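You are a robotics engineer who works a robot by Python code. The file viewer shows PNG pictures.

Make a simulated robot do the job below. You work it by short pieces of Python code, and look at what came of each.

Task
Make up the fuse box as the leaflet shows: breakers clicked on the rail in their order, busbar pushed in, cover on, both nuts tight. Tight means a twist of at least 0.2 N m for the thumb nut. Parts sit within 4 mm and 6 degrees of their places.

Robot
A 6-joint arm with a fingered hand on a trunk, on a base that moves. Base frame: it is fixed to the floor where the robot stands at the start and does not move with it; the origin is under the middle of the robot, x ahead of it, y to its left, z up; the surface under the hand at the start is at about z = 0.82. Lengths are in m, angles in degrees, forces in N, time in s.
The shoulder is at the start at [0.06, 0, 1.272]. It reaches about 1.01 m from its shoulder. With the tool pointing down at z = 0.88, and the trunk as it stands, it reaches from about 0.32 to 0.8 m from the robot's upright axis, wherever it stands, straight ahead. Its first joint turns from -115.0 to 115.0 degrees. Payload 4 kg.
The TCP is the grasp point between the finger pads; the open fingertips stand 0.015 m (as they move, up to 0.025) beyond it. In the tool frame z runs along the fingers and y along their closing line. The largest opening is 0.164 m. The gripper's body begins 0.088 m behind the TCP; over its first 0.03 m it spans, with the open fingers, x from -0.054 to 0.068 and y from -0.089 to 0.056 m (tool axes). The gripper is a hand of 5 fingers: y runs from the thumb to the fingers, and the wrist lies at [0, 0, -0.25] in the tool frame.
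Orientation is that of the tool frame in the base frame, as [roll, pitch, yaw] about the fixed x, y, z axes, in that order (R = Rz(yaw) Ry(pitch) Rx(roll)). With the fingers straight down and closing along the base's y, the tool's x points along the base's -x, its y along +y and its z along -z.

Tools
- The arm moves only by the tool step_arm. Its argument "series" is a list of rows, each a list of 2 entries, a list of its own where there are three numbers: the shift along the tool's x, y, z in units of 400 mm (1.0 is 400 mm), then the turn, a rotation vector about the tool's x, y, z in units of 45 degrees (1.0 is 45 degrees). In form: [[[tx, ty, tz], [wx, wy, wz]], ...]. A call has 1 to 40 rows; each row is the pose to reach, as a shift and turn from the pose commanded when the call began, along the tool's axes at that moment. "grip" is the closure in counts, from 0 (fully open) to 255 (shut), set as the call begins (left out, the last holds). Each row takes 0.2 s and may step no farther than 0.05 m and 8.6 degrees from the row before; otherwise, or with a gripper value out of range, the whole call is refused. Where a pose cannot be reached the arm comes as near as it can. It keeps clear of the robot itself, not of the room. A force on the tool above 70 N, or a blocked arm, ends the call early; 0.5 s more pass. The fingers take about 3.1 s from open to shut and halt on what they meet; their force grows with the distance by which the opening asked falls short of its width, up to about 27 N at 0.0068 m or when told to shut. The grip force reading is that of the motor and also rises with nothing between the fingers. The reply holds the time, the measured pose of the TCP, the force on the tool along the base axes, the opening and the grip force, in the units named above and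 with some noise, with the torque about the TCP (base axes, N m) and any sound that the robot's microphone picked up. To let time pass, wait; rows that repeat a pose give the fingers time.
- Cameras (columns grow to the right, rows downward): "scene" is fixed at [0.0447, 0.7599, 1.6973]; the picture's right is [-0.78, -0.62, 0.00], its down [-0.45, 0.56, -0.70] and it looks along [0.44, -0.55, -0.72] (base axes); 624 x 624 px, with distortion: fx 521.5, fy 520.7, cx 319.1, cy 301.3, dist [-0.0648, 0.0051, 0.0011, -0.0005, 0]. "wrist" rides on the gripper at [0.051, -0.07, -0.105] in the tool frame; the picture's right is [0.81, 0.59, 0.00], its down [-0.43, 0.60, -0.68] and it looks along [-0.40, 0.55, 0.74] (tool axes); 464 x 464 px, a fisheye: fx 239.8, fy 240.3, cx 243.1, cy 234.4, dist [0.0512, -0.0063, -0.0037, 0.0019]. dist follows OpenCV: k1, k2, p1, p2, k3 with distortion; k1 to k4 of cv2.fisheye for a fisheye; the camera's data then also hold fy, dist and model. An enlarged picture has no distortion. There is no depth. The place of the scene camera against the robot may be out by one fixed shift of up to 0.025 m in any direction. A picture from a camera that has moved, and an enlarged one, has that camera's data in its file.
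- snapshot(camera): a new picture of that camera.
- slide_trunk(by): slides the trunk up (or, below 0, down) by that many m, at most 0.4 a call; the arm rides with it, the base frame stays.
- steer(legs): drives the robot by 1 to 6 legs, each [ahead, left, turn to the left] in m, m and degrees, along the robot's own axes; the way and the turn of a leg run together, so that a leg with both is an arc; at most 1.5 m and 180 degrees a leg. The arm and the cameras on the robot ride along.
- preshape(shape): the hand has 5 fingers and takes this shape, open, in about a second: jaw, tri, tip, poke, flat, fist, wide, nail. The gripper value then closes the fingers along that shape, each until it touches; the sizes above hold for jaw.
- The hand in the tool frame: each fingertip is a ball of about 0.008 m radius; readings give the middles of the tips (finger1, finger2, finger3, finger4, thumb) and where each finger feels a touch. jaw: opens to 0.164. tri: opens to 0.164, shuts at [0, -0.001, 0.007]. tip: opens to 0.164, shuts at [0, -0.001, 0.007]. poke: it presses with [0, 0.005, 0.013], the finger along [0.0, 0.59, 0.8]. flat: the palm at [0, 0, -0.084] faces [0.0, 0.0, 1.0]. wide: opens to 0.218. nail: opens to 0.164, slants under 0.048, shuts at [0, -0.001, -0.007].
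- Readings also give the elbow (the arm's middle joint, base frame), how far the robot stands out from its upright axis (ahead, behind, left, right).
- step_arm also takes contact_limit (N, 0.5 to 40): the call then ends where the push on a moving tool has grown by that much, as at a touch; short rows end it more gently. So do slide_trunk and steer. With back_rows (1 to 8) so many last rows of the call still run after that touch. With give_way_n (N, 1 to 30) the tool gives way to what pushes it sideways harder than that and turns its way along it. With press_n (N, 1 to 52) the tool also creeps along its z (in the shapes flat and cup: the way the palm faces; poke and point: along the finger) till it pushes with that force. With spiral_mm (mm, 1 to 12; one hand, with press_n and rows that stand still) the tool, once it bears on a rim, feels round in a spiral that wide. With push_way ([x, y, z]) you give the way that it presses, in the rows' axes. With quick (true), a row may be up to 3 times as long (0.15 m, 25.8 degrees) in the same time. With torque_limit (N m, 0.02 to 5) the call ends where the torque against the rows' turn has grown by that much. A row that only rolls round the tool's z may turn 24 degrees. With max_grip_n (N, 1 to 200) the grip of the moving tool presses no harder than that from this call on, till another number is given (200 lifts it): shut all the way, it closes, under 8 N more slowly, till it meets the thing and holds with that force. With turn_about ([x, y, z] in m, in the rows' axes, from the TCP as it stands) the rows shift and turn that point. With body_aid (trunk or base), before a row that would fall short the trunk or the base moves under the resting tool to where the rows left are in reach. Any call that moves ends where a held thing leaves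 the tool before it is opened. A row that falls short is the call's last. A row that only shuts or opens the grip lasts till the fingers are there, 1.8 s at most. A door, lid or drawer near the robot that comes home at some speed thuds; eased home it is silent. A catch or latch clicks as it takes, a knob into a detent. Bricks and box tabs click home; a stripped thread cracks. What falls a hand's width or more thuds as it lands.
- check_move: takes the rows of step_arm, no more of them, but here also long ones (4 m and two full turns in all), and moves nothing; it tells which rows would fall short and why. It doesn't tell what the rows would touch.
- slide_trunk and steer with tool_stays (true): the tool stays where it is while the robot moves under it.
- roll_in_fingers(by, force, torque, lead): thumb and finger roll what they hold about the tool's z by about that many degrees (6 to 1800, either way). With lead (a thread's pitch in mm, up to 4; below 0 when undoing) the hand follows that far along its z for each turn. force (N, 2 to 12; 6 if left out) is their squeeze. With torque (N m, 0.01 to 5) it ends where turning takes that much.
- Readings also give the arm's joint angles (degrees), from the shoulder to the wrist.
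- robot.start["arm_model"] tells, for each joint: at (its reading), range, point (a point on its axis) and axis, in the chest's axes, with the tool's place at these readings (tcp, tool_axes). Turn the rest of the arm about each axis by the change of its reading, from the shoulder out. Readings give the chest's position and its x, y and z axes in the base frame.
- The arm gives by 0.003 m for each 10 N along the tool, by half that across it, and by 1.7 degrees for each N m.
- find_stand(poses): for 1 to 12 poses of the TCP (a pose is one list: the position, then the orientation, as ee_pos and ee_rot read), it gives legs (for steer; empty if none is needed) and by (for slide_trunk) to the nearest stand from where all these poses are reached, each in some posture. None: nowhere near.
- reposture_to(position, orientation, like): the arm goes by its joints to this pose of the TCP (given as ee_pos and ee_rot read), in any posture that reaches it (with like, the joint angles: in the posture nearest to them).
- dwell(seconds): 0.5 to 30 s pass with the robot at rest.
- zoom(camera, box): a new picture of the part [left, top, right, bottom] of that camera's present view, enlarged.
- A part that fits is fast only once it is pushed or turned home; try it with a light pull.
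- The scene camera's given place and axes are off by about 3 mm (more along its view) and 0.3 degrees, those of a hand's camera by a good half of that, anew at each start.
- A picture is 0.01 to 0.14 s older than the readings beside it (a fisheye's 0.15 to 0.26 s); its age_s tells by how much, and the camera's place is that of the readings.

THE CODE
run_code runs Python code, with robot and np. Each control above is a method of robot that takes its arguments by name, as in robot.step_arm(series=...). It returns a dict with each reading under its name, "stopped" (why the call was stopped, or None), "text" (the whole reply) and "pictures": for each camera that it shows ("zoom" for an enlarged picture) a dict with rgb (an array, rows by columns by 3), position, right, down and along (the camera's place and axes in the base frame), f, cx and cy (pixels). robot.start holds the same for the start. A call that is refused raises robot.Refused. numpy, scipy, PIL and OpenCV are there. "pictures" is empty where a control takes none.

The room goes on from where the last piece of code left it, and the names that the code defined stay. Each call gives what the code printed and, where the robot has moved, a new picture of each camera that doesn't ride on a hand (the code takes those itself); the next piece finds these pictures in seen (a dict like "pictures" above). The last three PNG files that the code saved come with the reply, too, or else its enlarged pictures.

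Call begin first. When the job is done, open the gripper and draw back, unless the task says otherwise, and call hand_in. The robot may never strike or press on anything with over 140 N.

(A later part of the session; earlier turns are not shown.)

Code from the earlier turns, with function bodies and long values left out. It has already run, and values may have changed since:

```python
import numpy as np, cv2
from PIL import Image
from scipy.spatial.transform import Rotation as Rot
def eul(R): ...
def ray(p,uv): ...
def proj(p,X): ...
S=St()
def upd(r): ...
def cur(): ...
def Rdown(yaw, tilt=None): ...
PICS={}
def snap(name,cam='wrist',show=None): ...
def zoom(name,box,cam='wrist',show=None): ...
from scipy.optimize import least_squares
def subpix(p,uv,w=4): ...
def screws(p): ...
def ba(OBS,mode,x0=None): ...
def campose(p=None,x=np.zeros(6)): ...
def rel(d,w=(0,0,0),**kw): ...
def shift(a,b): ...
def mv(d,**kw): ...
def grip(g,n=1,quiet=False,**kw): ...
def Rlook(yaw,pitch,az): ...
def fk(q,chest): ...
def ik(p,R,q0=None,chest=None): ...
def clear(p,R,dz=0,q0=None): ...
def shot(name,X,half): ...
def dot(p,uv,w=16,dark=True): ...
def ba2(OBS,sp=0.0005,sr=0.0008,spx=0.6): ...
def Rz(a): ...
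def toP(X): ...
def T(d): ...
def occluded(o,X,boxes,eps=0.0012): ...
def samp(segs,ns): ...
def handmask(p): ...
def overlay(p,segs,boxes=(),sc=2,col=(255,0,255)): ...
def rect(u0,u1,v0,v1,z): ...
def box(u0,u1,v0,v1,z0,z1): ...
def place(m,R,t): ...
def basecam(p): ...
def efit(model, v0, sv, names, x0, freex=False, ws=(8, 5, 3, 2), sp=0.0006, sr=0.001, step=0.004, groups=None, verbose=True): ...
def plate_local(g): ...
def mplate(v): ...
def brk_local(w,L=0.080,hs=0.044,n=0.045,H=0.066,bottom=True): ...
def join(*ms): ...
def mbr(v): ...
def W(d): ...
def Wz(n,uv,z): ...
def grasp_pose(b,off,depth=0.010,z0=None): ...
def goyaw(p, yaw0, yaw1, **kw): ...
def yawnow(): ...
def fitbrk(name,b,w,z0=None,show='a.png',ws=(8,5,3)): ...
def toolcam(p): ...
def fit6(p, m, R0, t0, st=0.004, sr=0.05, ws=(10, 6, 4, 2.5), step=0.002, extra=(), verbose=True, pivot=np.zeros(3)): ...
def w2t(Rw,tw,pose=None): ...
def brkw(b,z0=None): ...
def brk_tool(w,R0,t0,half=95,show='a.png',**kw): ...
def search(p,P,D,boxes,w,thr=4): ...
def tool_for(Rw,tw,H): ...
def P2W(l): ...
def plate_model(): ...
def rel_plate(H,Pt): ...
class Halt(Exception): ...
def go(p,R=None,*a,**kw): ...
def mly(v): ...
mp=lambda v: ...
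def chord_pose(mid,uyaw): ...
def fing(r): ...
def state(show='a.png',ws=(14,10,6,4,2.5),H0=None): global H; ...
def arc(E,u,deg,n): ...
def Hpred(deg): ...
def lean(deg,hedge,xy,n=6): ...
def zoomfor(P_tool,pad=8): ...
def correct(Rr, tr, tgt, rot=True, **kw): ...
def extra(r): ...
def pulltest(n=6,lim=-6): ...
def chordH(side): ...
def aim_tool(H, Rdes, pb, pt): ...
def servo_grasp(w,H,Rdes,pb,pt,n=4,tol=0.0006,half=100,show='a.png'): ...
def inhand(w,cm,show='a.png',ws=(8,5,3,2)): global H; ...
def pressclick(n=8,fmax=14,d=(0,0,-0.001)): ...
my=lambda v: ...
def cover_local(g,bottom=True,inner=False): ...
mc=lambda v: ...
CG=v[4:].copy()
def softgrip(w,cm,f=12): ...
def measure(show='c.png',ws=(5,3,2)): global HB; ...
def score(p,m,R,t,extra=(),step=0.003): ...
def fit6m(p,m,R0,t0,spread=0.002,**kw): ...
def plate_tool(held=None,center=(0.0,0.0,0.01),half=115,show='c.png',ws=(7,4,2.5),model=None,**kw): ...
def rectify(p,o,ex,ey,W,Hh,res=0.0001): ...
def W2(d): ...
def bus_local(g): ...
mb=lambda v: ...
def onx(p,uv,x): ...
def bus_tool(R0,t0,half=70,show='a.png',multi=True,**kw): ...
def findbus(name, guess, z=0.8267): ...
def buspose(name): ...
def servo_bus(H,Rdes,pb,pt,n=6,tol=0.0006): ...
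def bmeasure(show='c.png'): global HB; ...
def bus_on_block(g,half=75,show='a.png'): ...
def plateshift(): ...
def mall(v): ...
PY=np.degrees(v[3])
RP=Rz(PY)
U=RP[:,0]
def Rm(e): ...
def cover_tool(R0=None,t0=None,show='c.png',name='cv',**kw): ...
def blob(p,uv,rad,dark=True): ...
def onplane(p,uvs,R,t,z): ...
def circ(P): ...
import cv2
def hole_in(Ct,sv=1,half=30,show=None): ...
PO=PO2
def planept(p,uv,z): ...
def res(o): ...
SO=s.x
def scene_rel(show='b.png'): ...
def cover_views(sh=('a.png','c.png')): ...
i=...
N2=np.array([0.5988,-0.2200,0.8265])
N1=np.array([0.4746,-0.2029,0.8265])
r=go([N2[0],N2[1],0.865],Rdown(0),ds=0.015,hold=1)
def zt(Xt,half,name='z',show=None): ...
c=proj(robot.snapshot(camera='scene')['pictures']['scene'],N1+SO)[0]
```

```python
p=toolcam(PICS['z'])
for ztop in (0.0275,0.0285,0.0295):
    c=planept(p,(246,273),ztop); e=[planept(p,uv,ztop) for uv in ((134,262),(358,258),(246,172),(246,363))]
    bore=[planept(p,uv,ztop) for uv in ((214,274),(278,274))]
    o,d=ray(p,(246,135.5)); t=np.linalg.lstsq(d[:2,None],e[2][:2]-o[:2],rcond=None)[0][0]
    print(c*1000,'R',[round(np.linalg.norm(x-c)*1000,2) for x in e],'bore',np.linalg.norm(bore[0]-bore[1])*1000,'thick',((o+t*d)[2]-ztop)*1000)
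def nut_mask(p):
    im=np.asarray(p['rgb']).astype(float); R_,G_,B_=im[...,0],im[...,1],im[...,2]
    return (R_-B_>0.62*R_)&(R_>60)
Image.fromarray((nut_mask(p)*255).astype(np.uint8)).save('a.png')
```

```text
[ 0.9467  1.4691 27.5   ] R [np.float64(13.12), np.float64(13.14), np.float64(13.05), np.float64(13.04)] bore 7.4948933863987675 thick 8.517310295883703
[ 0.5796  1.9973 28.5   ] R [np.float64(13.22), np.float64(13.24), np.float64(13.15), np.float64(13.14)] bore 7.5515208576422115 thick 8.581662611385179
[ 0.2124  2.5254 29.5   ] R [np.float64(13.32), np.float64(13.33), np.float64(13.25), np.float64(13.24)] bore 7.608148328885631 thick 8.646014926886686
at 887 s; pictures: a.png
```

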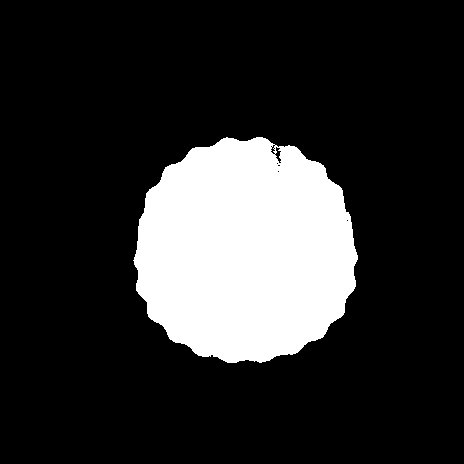

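```python
from scipy import ndimage as ni
NR,NH=0.0130,0.009
def nut_fit(t0,R0=np.eye(3),half=42,show='b.png',name='z',fit_tilt=False,zsd=0.01,p=None):
    # t0: centre of the nut's top in the tool frame; silhouette of the yellow mask against the hull of two circles
    if p is None: p=zt(np.array(t0)+[0,0,0.004],half,name)
    m=nut_mask(p); m=ni.binary_opening(m,iterations=1); lab,n=ni.label(m); k=1+np.argmax(ni.sum(m,lab,range(1,n+1))); m=ni.binary_fill_holes(lab==k)
    cs,_=cv2.findContours(m.astype(np.uint8),cv2.RETR_EXTERNAL,cv2.CHAIN_APPROX_NONE); C=max(cs,key=len)[:,0,:].astype(float)[::3]
    im=np.asarray(p['rgb']).astype(float); teal=ni.binary_dilation((im[...,1]>im[...,0]+12),iterations=5)
    C=C[~teal[C[:,1].astype(int),C[:,0].astype(int)]]
    a=np.linspace(0,2*np.pi,72,endpoint=False); ring=np.c_[np.cos(a),np.sin(a),0*a]*(NR-0.0002)
    def pose(z): return Rot.from_rotvec([z[3],z[4],0]).as_matrix()@R0,z[:3]
    def hull(z):
        R,t=pose(z); P=np.vstack([ring,ring+[0,0,z[5]]])@R.T+t; return cv2.convexHull(proj(p,P).astype(np.float32))[:,0,:].astype(float)
    def sd(z):
        H=hull(z); A=H; B=np.roll(H,-1,0); D=B-A; nrm=np.c_[D[:,1],-D[:,0]]/np.linalg.norm(D,axis=1)[:,None]
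        if ((H.mean(0)-A[0])@nrm[0])>0: nrm=-nrm
        return ((C[:,None,:]-A[None])*nrm[None]).sum(2).max(1)
    z0=np.r_[t0,0,0,NH]; ts=0.1 if fit_tilt else 1e-4
    f=lambda z:np.r_[sd(z)/1.5,(z-z0)/[0.01,0.01,zsd/8,ts/8,ts/8,0.0002]]
    z=least_squares(f,z0,loss='soft_l1',x_scale=[.001,.001,.001,.01,.01,.001],diff_step=None,jac=lambda z:np.array([(f(z+h*np.eye(6)[i])-f(z-h*np.eye(6)[i]))/(2*h) for i,h in enumerate([5e-5,5e-5,5e-5,2e-3,2e-3,5e-5])]).T).x
    R,t=pose(z)
    if show:
        big=cv2.resize(np.asarray(p['rgb']).astype(np.uint8),None,fx=2,fy=2)
        for P in (ring,ring+[0,0,z[5]],ring*0.0037/NR):
            for uv in proj(p,P@R.T+t): cv2.circle(big,(int(uv[0]*2+1),int(uv[1]*2+1)),1,(255,0,255),-1)
        Image.fromarray(big).save(show)
    print('nut top in tool',(t*1000).round(2),'tilt',np.degrees(z[3:5]).round(1),'h',round(z[5]*1000,2),'n',len(C),'rms',np.sqrt(np.mean(sd(z)**2)).round(2)); return R,t
Rn,tn=nut_fit([0.0005,0.002,0.029],show=None)
r=grip(192,n=2,quiet=True)
r=mv(S.cR@np.array([0.0005,0.002,0.018]),ds=0.008,hold=1); 
Rn,tn=nut_fit([0,0,0.011],show='a.png')
r=mv([0,0,-0.010],ds=0.001,contact_limit=2.5,hold=1); fing(r)
r=mv([0,0,0],hold=2); fing(r)
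Rn,tn=nut_fit([0,0,0.005])
```

```text
nut top in tool [ 0.98  1.24 27.31] tilt [ 0. -0.] h 8.16 n 214 rms 1.49
t 889.6 pos [0.5992, -0.2179, 0.847] rot [-180.0, 0.1, 179.7] F [-1.1, -0.4, 0.1] T [0.03, 0.0, -0.03] w 0.04 ff 0.2 stop None
nut top in tool [ 0.77 -1.51  8.45] tilt [-0.  0.] h 7.65 n 263 rms 4.16
t 892.1 pos [0.5999, -0.2183, 0.8393] rot [-180.0, 0.1, 179.7] F [0.1, 0.1, 0.6] T [0.01, 0.02, 0.0] w 0.0398 ff 0.1 stop stopped in row 10: the force on the tool changed by as much as was asked; the commanded pose now lies on the row's line, as far along as the tool got
  w 0.0398 ff 0.1 tips [[110, -36, -9], [16, 24, 7], [-16, 22, 6], [-113, -36, -11], [0, -28, 8]] touch [] F [0.1, 0.1, 0.6]
t 892.8 pos [0.6, -0.2183, 0.8393] rot [-180.0, 0.1, 179.7] F [0.1, -0.4, 0.4] T [-0.03, -0.02, 0.0] w 0.0398 ff 0.2 stop None
  w 0.0398 ff 0.2 tips [[110, -36, -9], [16, 24, 7], [-16, 22, 6], [-113, -36, -11], [0, -28, 8]] touch [] F [-0.16, 0.23, 0.04]
nut top in tool [ 0.74 -1.22  1.31] tilt [-0.  0.] h 7.54 n 279 rms 5.22
at 893 s; pictures: scene, a.png, b.png
```

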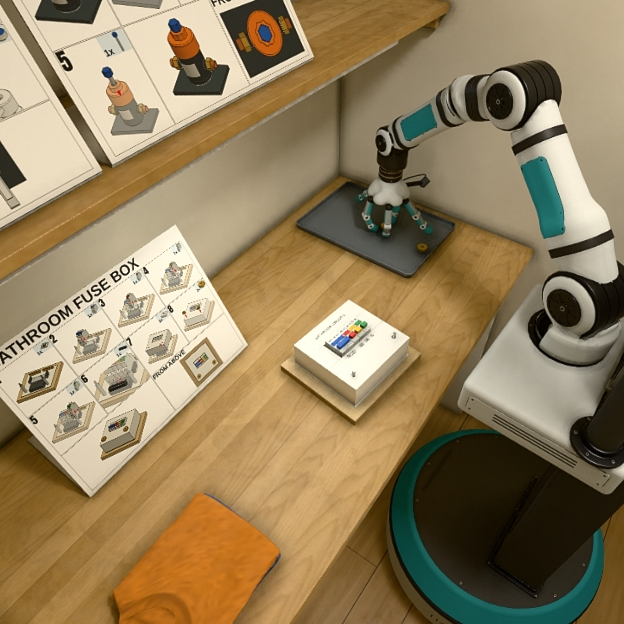

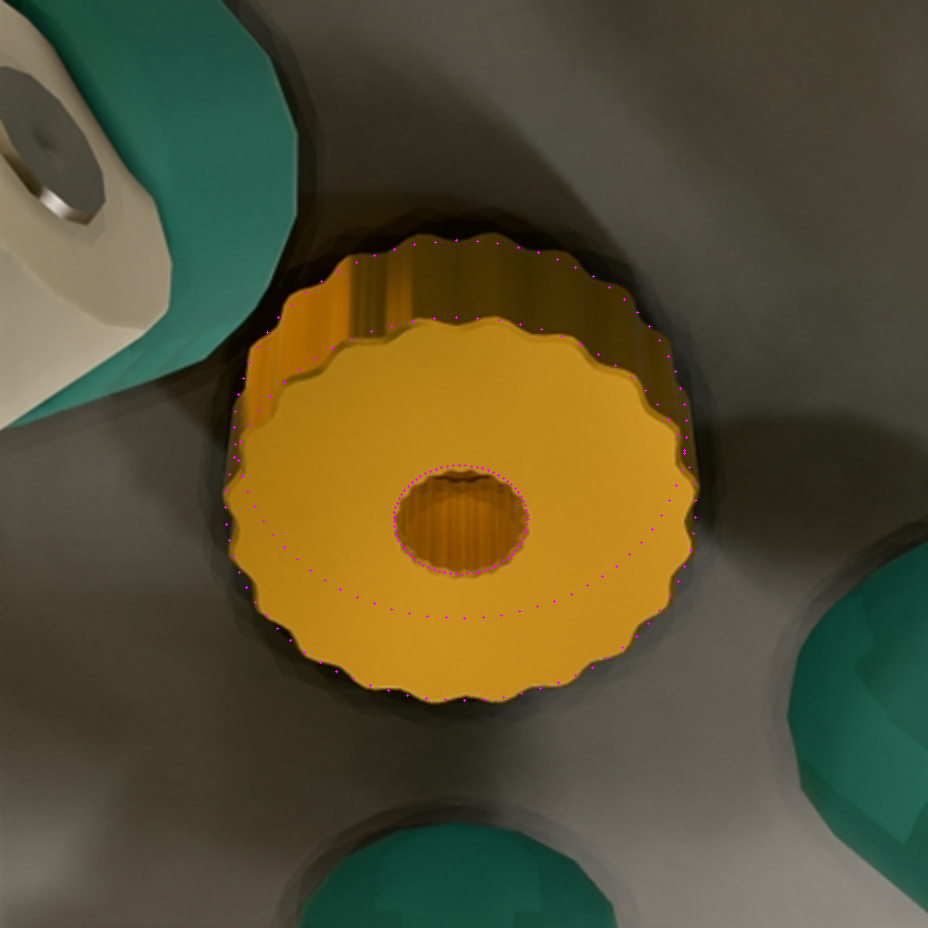

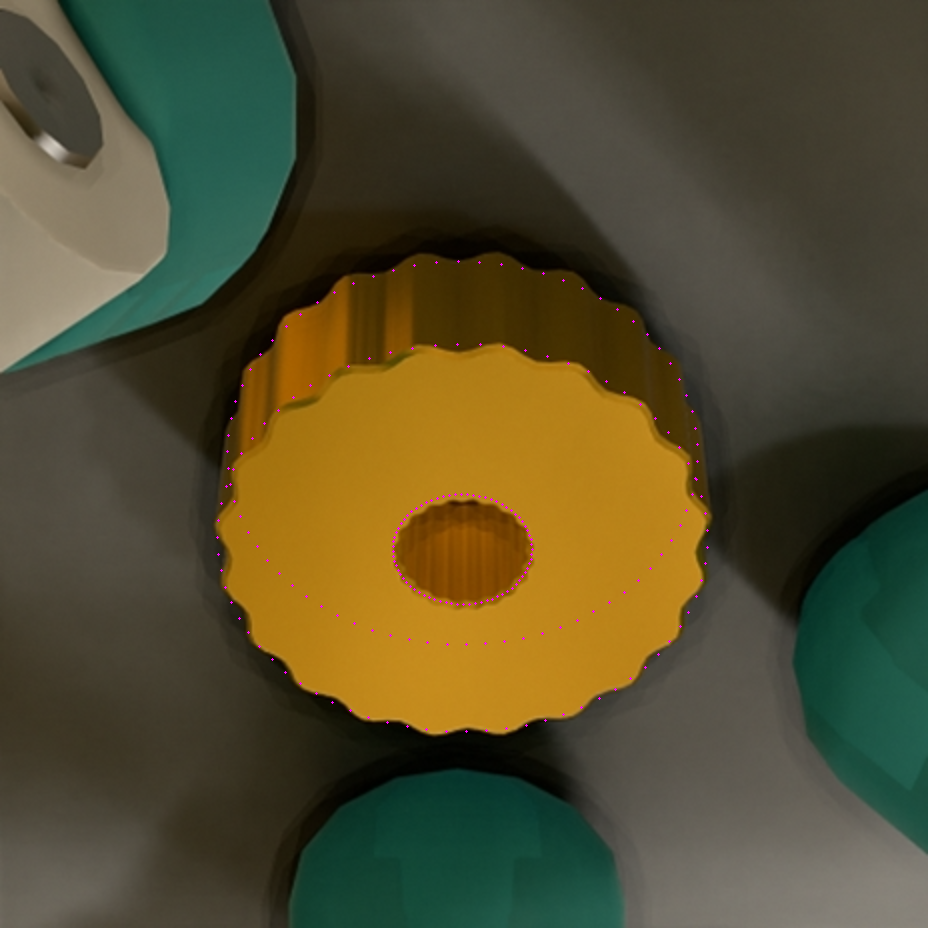

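```python
r=grip(208,n=2); fing(r)
r=grip(255,n=5,max_grip_n=6); fing(r)
Rn,tn=nut_fit(tn,show='a.png')
for i in range(2):
    r=mv([0,0,0.004],ds=0.002,hold=1); fing(r)
Rn,tn=nut_fit(tn,show=None)
r=upd(robot.dwell(seconds=5)); fing(r)
Rn,tn=nut_fit(tn)
c=proj(robot.snapshot(camera='scene')['pictures']['scene'],N2+SO)[0]
zoom('sc',[c[0]-30,c[1]-40,c[0]+30,c[1]+20],'scene','c.png');
```

```text
t 894.3 pos [0.5999, -0.2183, 0.8393] rot [-180.0, 0.1, 179.7] F [-0.1, -0.4, 0.4] T [-0.01, -0.01, 0.03] w 0.031 ff 5.4 stop None
  w 0.031 ff 5.4 tips [[93, -30, 3], [11, 16, 5], [-11, 15, 4], [-95, -31, 2], [-1, -20, 5]] touch [None, [9, 10, 6], [-7, 12, 4], None, [0, -13, 3]] F [-0.2, 0.15, -0.05]
t 895.7 pos [0.6, -0.2183, 0.8394] rot [-180.0, 0.1, 179.7] F [-0.6, -0.3, 0.0] T [-0.01, 0.02, 0.01] w 0.0303 ff 5.7 stop None
  w 0.0303 ff 5.7 tips [[89, -29, 5], [11, 16, 5], [-12, 16, 5], [-90, -29, 5], [-1, -20, 5]] touch [None, [8, 10, 5], [-7, 11, 4], None, [-1, -12, 4]] F [-0.05, 0.15, 0.59]
nut top in tool [-0.25  0.18  1.71] tilt [ 0. -0.] h 7.89 n 125 rms 3.95
t 897.0 pos [0.598, -0.2174, 0.8418] rot [-180.0, 0.1, 179.7] F [0.9, -0.5, -0.4] T [0.0, 0.01, -0.01] w 0.0273 ff 6.4 stop None
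  w 0.0273 ff 6.4 tips [[89, -29, 5], [12, 15, 4], [-11, 16, 5], [-90, -29, 5], [0, -19, 5]] touch [None, [8, 10, 5], [-7, 11, 5], None, [0, -13, 5]] F [0.9, -0.5, -0.4]
t 897.9 pos [0.5988, -0.2167, 0.8472] rot [-180.0, 0.2, 179.7] F [-0.5, 0.0, -0.2] T [0.01, 0.01, 0.02] w 0.027 ff 6.2 stop None
  w 0.027 ff 6.2 tips [[89, -29, 5], [12, 15, 4], [-11, 15, 6], [-90, -29, 5], [0, -19, 5]] touch [None, [8, 9, 5], [-8, 11, 5], None, [-1, -13, 5]] F [-0.5, 0.0, -0.2]
nut top in tool [-0.42  0.37  3.13] tilt [0. 0.] h 8.12 n 117 rms 1.68
  w 0.0251 ff 6.7 tips [[89, -29, 5], [11, 17, 6], [-12, 17, 6], [-90, -29, 5], [0, -18, 6]] touch [None, [9, 10, 6], [-7, 11, 6], None, [-1, -12, 7]] F [0.06, 0.05, -0.32]
nut top in tool [-0.6   0.87  3.54] tilt [ 0. -0.] h 8.37 n 115 rms 1.66
at 903 s; pictures: scene, a.png, b.png, c.png
```

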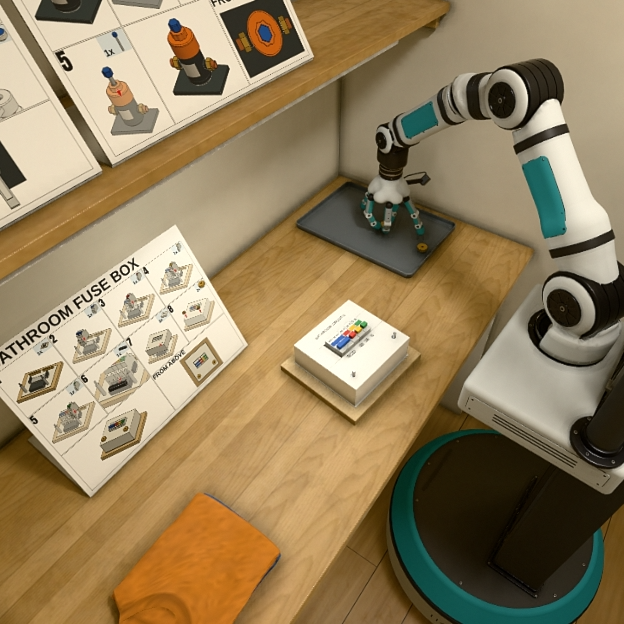

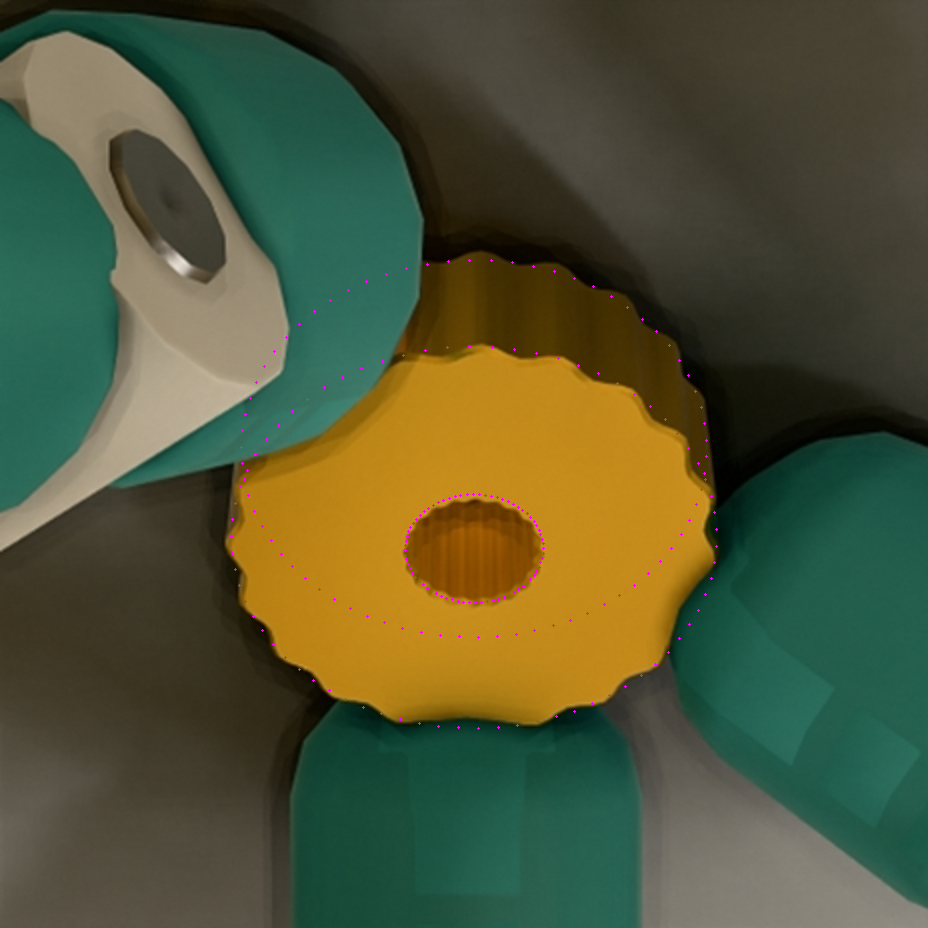

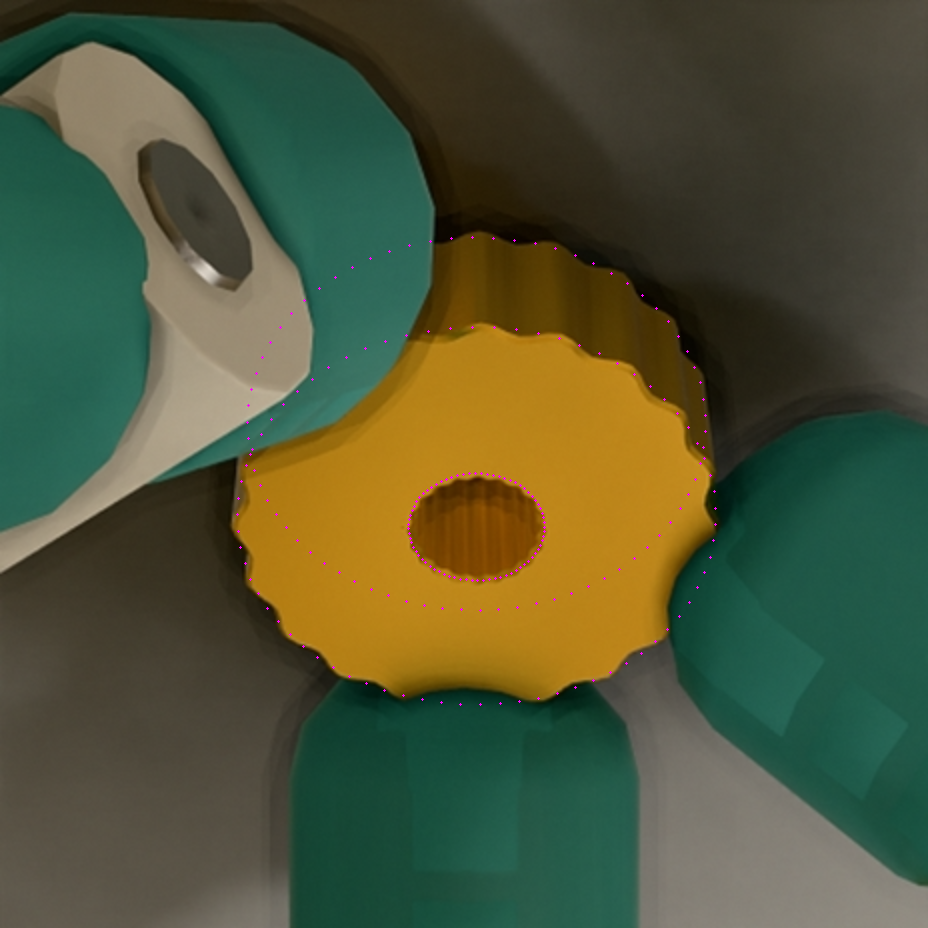

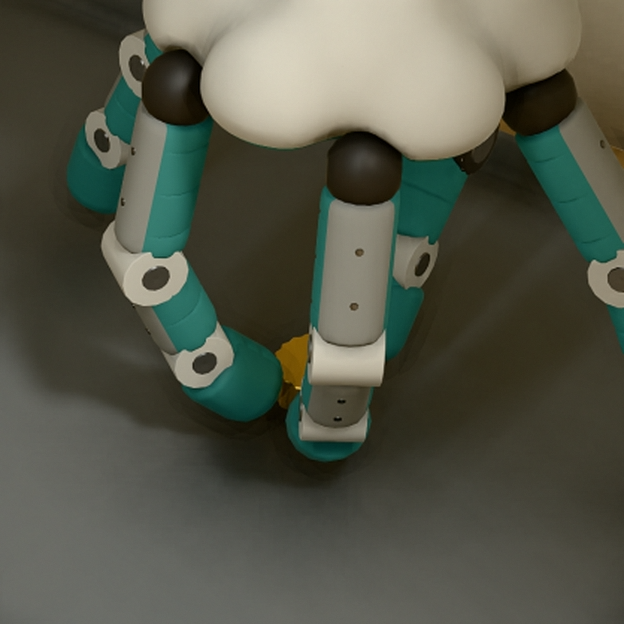

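```python
for i in range(3):
    r=upd(robot.dwell(seconds=3)); fing(r)
    Rn,tn=nut_fit(tn,show='b.png' if i==2 else None)
```

```text
w 0.0263 ff 5.7 tips [[89, -29, 5], [11, 17, 6], [-12, 17, 6], [-90, -29, 5], [0, -18, 5]] touch [None, [8, 10, 6], [-6, 12, 6], None, [-1, -12, 5]] F [-0.06, 0.01, -0.39]
nut top in tool [-0.58  0.79  3.2 ] tilt [0. 0.] h 8.11 n 114 rms 1.66
  w 0.0251 ff 6.0 tips [[89, -29, 5], [11, 17, 6], [-11, 17, 6], [-90, -29, 5], [0, -18, 5]] touch [None, [7, 10, 7], [-8, 11, 6], None, [-1, -12, 5]] F [-0.14, -0.02, -0.34]
nut top in tool [-0.6   0.88  3.84] tilt [0. 0.] h 8.05 n 113 rms 1.62
  w 0.0256 ff 6.2 tips [[89, -29, 5], [11, 16, 6], [-12, 15, 6], [-90, -29, 5], [0, -18, 5]] touch [None, [9, 9, 5], [-7, 12, 6], None, [-1, -14, 4]] F [-0.02, 0.02, -0.54]
nut top in tool [-0.69  0.27  3.35] tilt [0. 0.] h 8.0 n 117 rms 4.95
at 912 s; pictures: scene, b.png
```

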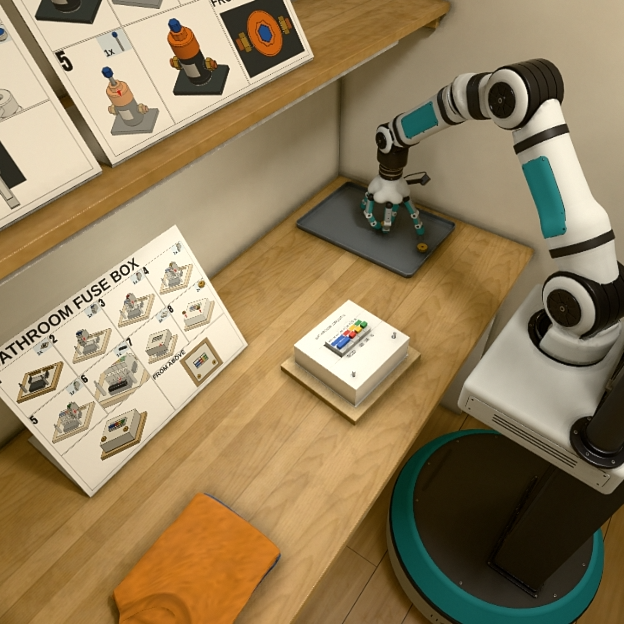

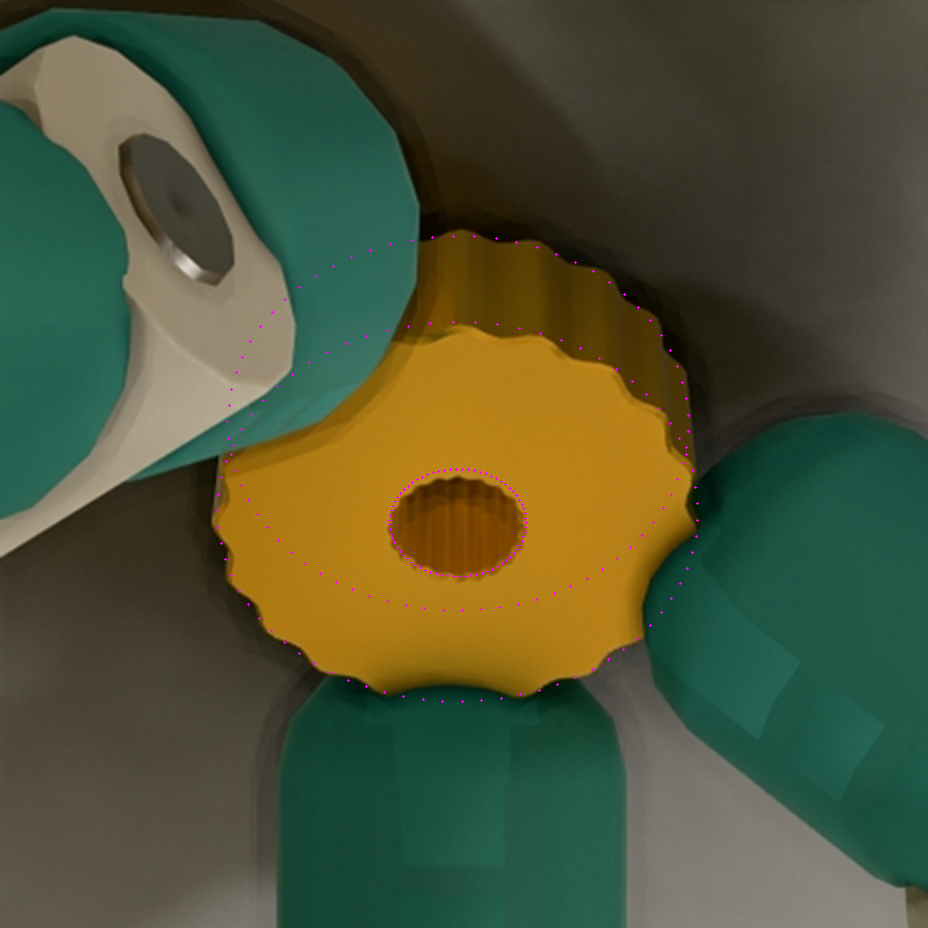

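```python
r=mv([0,0,0.02],ds=0.006)
r=go([0.47,-0.03,0.87],Rdown(-45),ds=0.014,da=4,gain=0)
Rn,tn=nut_fit([-0.0006,0.0008,0.0035],show=None)
r=go([0.40,0.02,0.95],Rdown(-90),ds=0.014,da=4,gain=0)
ST=[P2W([-0.0542,sv*0.0637,0.069]) for sv in (1,-1)]; print(ST)
r=go([0.345,0.14,0.95],Rdown(-110),ds=0.014,da=4,gain=0)
r=go([ST[0][0],ST[0][1],0.95],Rdown(-131),ds=0.014,da=4,hold=1); fing(r)
Rn,tn=nut_fit(tn,show=None)
snap('w_a','wrist','a.png'); p=zt(np.array([0,0,0.025]),55,'z2','b.png')
zoom('sc',[278,270,428,420],'scene','c.png');
```

```text
t 913.2 pos [0.5987, -0.2181, 0.8679] rot [-180.0, 0.2, 179.7] F [-0.3, 0.2, 1.0] T [0.02, 0.0, 0.02] w 0.0256 ff 5.7 stop None
t 917.3 pos [0.4697, -0.0315, 0.8705] rot [179.9, -0.2, 135.1] F [0.1, -0.2, 0.5] T [-0.02, 0.01, 0.01] w 0.0257 ff 5.9 stop None
nut top in tool [ 12.19 -22.28 -41.63] tilt [0. 0.] h 32.41 n 398 rms 36.99
t 920.7 pos [0.398, 0.0209, 0.949] rot [-179.9, 0.2, 90.1] F [-1.2, -0.2, -1.5] T [-0.01, -0.01, 0.0] w 0.0248 ff 6.2 stop None
[array([0.3503, 0.2733, 0.9108]), array([0.3422, 0.1462, 0.9108])]
t 923.2 pos [0.3441, 0.1393, 0.9512] rot [180.0, -0.1, 70.0] F [-0.6, 0.2, -0.4] T [-0.02, -0.01, 0.0] w 0.0246 ff 6.0 stop None
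t 925.6 pos [0.3489, 0.2747, 0.9516] rot [179.9, -0.1, 48.9] F [1.1, -0.1, -0.5] T [-0.01, -0.02, -0.01] w 0.0246 ff 5.6 stop None
  w 0.0246 ff 5.6 tips [[89, -29, 5], [11, 16, 6], [-11, 16, 6], [-90, -29, 5], [0, -18, 6]] touch [None, [9, 10, 5], [-7, 12, 6], None, [-1, -12, 7]] F [1.1, -0.1, -0.5]
nut top in tool [-1.87  1.65  6.15] tilt [0. 0.] h 8.6 n 151 rms 3.89
at 926 s; pictures: scene, a.png, b.png, c.png
```

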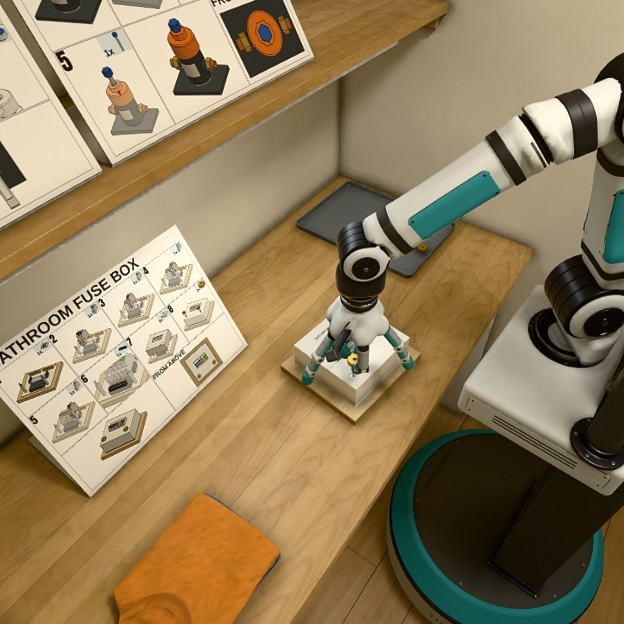

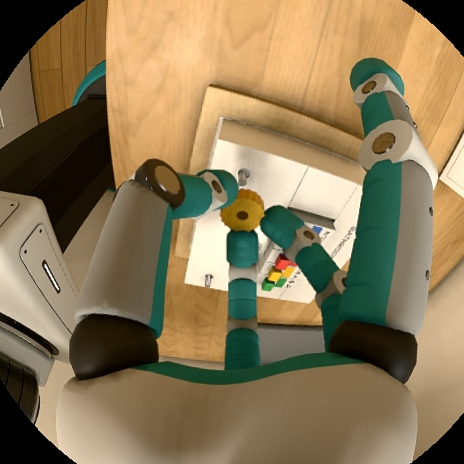

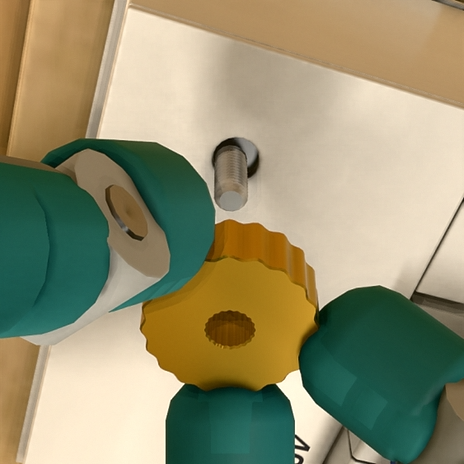

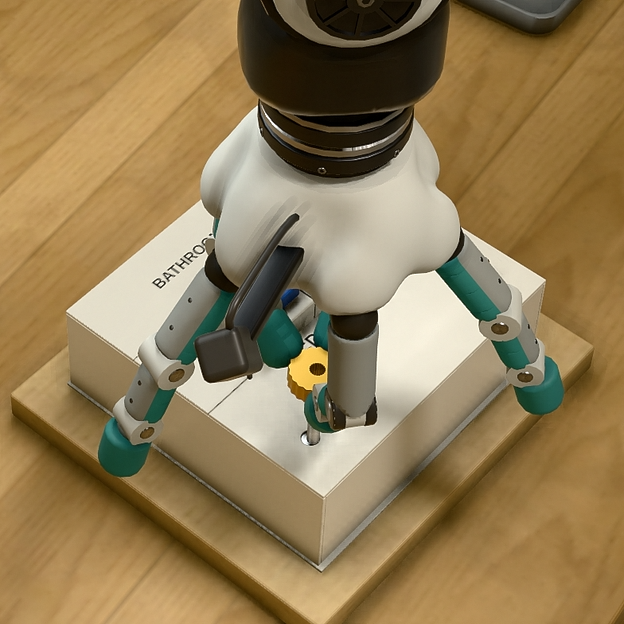

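```python
Rn,tn=nut_fit([-0.0006,0.0008,0.0035],show='a.png')
pm,Rq=cur(); Ct0=w2t(RP,PO+RP@[0.002,0,0],((S.cp+pm)/2,S.cR))
p=toolcam(zoom('cv',[160,90,390,320])); m=cover_local(CG)
Rc_,tc_=fit6m(p,m,*Ct0,st=0.003,sr=0.004,ws=(7,4,2.5),step=0.003,pivot=np.array([-0.054,0.063,0.055]))
Image.fromarray(overlay(p,*place(m,Rc_,tc_))).save('c.png')
print('hole in tool',(tc_+Rc_@[-0.0548,0.0642,CG[2]])*1000,'FK',(Ct0[1]+Ct0[0]@[-0.0548,0.0642,CG[2]])*1000,eul(Rc_))
p=zt(np.array([0,0,0.045]),22,'z2','b.png')
```

```text
nut top in tool [-1.84  1.66  5.94] tilt [0. 0.] h 8.76 n 147 rms 3.59
inliers 184
hole in tool [ 1.5809  0.6144 50.5502] FK [ 1.1254  2.0383 54.0583] [-179.3594   -0.0708   52.7601]
at 926 s; pictures: a.png, c.png, b.png
```

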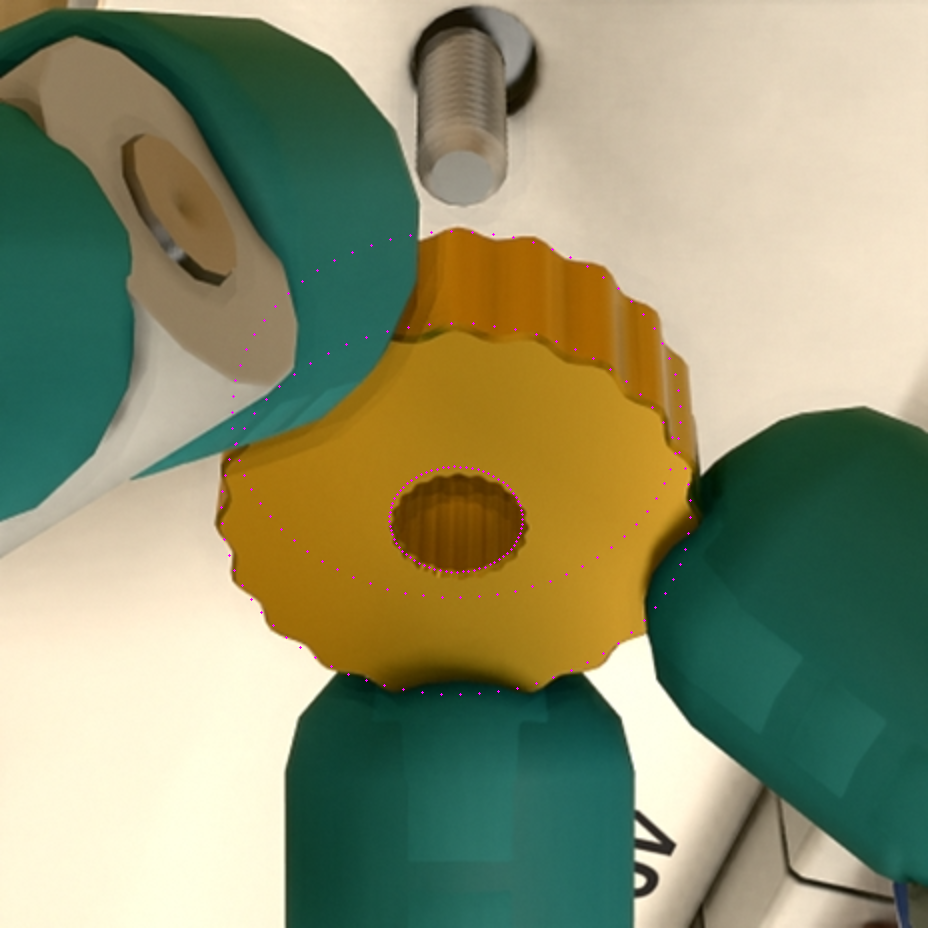

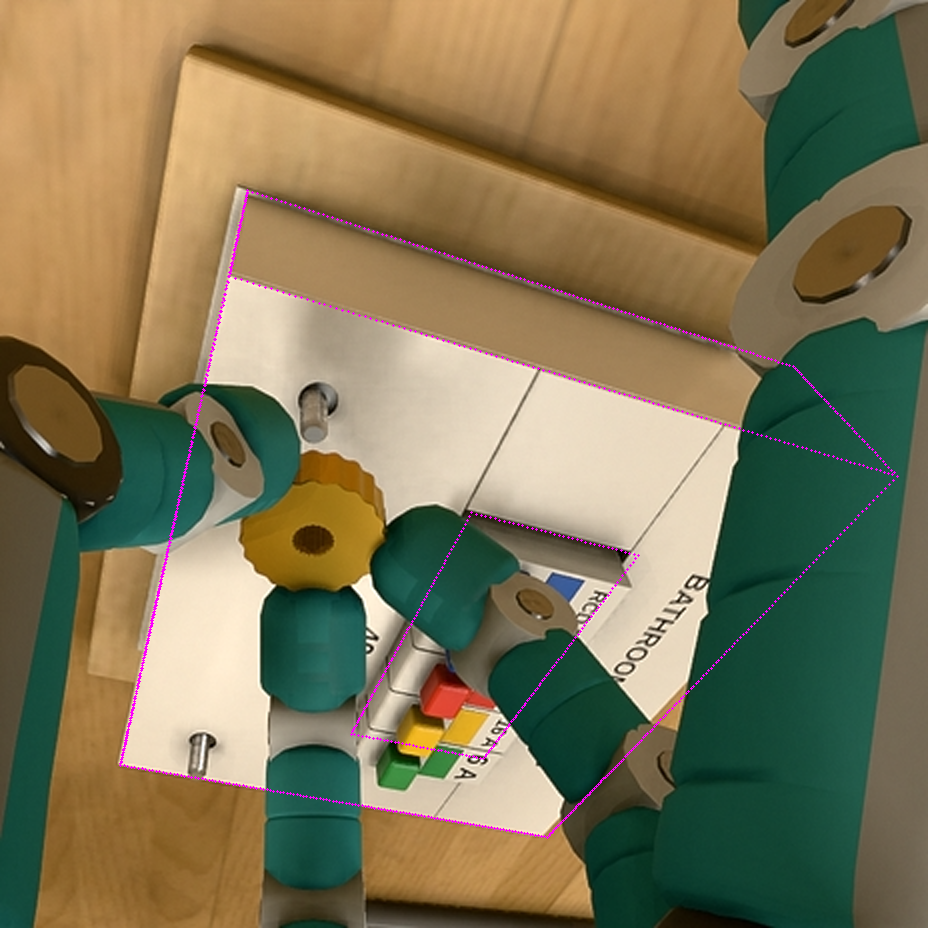

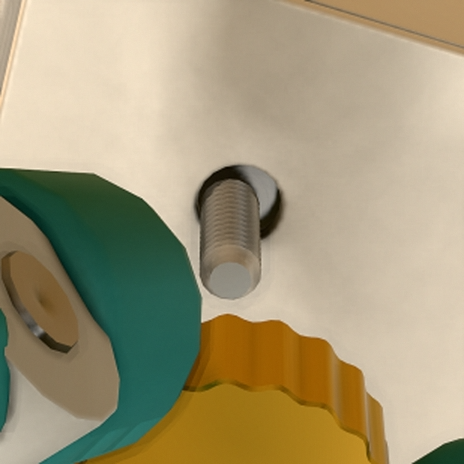

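```python
def nut_fit2(t0,R0=np.eye(3),half=42,show='a.png',name='z',p=None,h=0.0083,verbose=True):
    # edge fit of top rim, near bottom rim and bore; knurl averaged out
    if p is None: p=zt(np.array(t0)+[0,0,0.004],half,name)
    im=np.asarray(p['rgb']).astype(float); teal=ni.binary_dilation((im[...,1]>im[...,0]+8),iterations=7)
    lg=np.log(ni.gaussian_filter(im,(1,1,0))+10)
    a=np.linspace(0,2*np.pi,120,endpoint=False); e=np.c_[np.cos(a),np.sin(a),0*a]; cam=np.array(p['position'])
    near=(e[:,:2]@(cam[:2]/np.linalg.norm(cam[:2])))>0.35
    Pl=np.vstack([e*(NR-0.0002),e[near]*(NR-0.0002)+[0,0,h],e[::2]*0.00365]); El=np.vstack([e,e[near],e[::2]])
    z=np.r_[t0,0,0]; pose=lambda z:(Rot.from_rotvec([z[3],z[4],0]).as_matrix()@R0,z[:3])
    for w in (12,8,6):
        R,t=pose(z); uv=proj(p,Pl@R.T+t); T=proj(p,(Pl+np.cross([0,0,1],El)*1e-4)@R.T+t)-uv; nn=np.c_[T[:,1],-T[:,0]]; nn/=np.linalg.norm(nn,axis=1)[:,None]
        s=np.arange(-w,w+.1,0.5); Q=uv[:,None]+s[None,:,None]*nn[:,None]
        v=np.stack([ni.map_coordinates(lg[...,c],[Q[...,1],Q[...,0]],order=1,mode='nearest') for c in range(3)],-1)
        gm=np.linalg.norm(v[:,2:]-v[:,:-2],axis=-1); k=gm.argmax(1); tg=uv+s[k+1][:,None]*nn
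        tl=ni.map_coordinates(teal.astype(float),[Q[...,1],Q[...,0]],order=0,mode='nearest').max(1)>0
        ok=(~tl)&(gm.max(1)>0.04)
        def f(z):
            R,t=pose(z); return np.r_[((proj(p,Pl[ok]@R.T+t)-tg[ok])*nn[ok]).sum(1)/2,(z[:3]-t0)/0.002,z[3:]/0.1]
        S_=least_squares(f,z,loss='soft_l1',x_scale=[.001,.001,.001,.01,.01]); z=S_.x
    R,t=pose(z)
    if show:
        big=cv2.resize(np.asarray(p['rgb']).astype(np.uint8),None,fx=2,fy=2)
        for uv in proj(p,Pl[ok]@R.T+t): cv2.circle(big,(int(uv[0]*2+1),int(uv[1]*2+1)),1,(255,0,255),-1)
        Image.fromarray(big).save(show)
    if verbose: print('nut top',(t*1000).round(2),'tilt',np.degrees(Rot.from_matrix(R).as_rotvec()).round(1),'bottom',((t+R@[0,0,0.011])*1000).round(2),'n',ok.sum(),'rms',np.sqrt(np.mean(S_.fun[:-5]**2)).round(2)*2)
    return R,t
Rn,tn=nut_fit2(np.array([-0.001,0.001,0.0045]))
p=toolcam(PICS['z2'])
for zz in (0.0365,0.038,0.0395): print(planept(p,(230.5,280),zz)*1000, planept(p,(239,205),zz+0.014)*1000)
print(np.linalg.norm(planept(p,(195,205),0.052)-planept(p,(283,205),0.052)))
```

```text
nut top [-0.91  0.66  3.77] tilt [2.7 3.4 0. ] bottom [-0.25  0.14 14.74] n 142 rms 1.74
[ 0.3343 -0.7057 36.5   ] [ 1.0905 -0.3118 50.5   ]
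[-0.1879  0.013  38.    ] [ 0.6228  0.3459 52.    ]
[-0.71    0.7317 39.5   ] [ 0.155   1.0036 53.5   ]
0.008772330336631764
at 926 s; pictures: a.png
```

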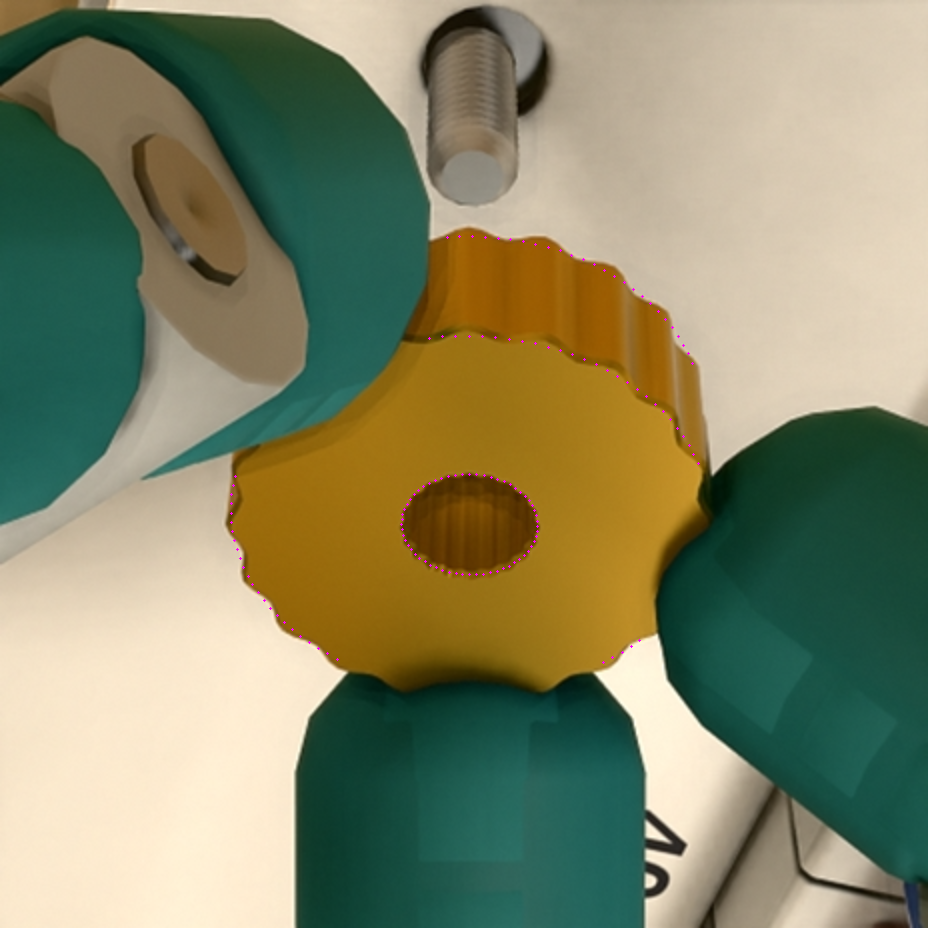

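```python
nb=tn+Rn@[0,0,0.011]; Xb=S.cp+S.cR@nb; Xs=S.cp+S.cR@np.array([-0.0002,0.0,0.038]); print(Xs)
R1=Rdown(-131)@Rot.from_rotvec(-0.75*Rot.from_matrix(Rn).as_rotvec()).as_matrix()
r=go(Xs+[0,0,0.005]-R1@nb,R1,ds=0.006,da=1.5,hold=1,gain=0); fing(r)
Rn,tn=nut_fit2(tn,Rn,show=None)
for i in range(7):
    r=mv([0,0,-0.0015],ds=0.0008,hold=2,quiet=True); print(r['ee_pos'],r.get('mean force'),r['stopped'],extra(r))
    if r['stopped'] or r['mean force'][2]>0.9: break
fing(r); Rn,tn=nut_fit2(tn,Rn)
c=proj(robot.snapshot(camera='scene')['pictures']['scene'],Xs+SO)[0]
zoom('sc',[c[0]-25,c[1]-28,c[0]+25,c[1]+22],'scene','c.png');
```

```text
[0.3498 0.2736 0.9125]
t 926.8 pos [0.3484, 0.2758, 0.9336] rot [178.2, 2.7, 48.8] F [0.4, 0.0, -1.1] T [0.02, 0.0, 0.01] w 0.0249 ff 5.9 stop None
  w 0.0249 ff 5.9 tips [[89, -29, 5], [11, 16, 6], [-10, 15, 6], [-90, -29, 5], [0, -18, 6]] touch [None, [8, 10, 6], [-7, 11, 6], None, [-2, -13, 6]] F [0.4, 0.0, -1.1]
nut top [-0.85  0.75  3.75] tilt [2.1 1.8 0. ] bottom [-0.51  0.34 14.74] n 140 rms 1.74
[0.349, 0.2756, 0.9301] [-0.26, -0.07, -0.38] None []
[0.3487, 0.274, 0.9307] [-0.41, 0.03, -0.36] None []
[0.3478, 0.2753, 0.9275] [0.34, -0.21, -0.39] None []
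[0.3475, 0.274, 0.9263] [0.01, -0.01, -0.57] None []
[0.3486, 0.2756, 0.925] [0.81, -0.23, 0.61] None []
[0.3487, 0.2745, 0.9227] [1.26, -0.17, 2.54] None []
  w 0.026 ff 5.9 tips [[89, -29, 5], [11, 16, 6], [-12, 16, 7], [-90, -29, 5], [0, -19, 5]] touch [None, [8, 10, 5], [-7, 10, 6], None, [-1, -12, 5]] F [1.26, -0.17, 2.54]
nut top [-0.98  0.97  2.57] tilt [1.7 1.  0. ] bottom [-0.79  0.65 13.56] n 138 rms 1.84
at 932 s; pictures: scene, a.png, c.png
```

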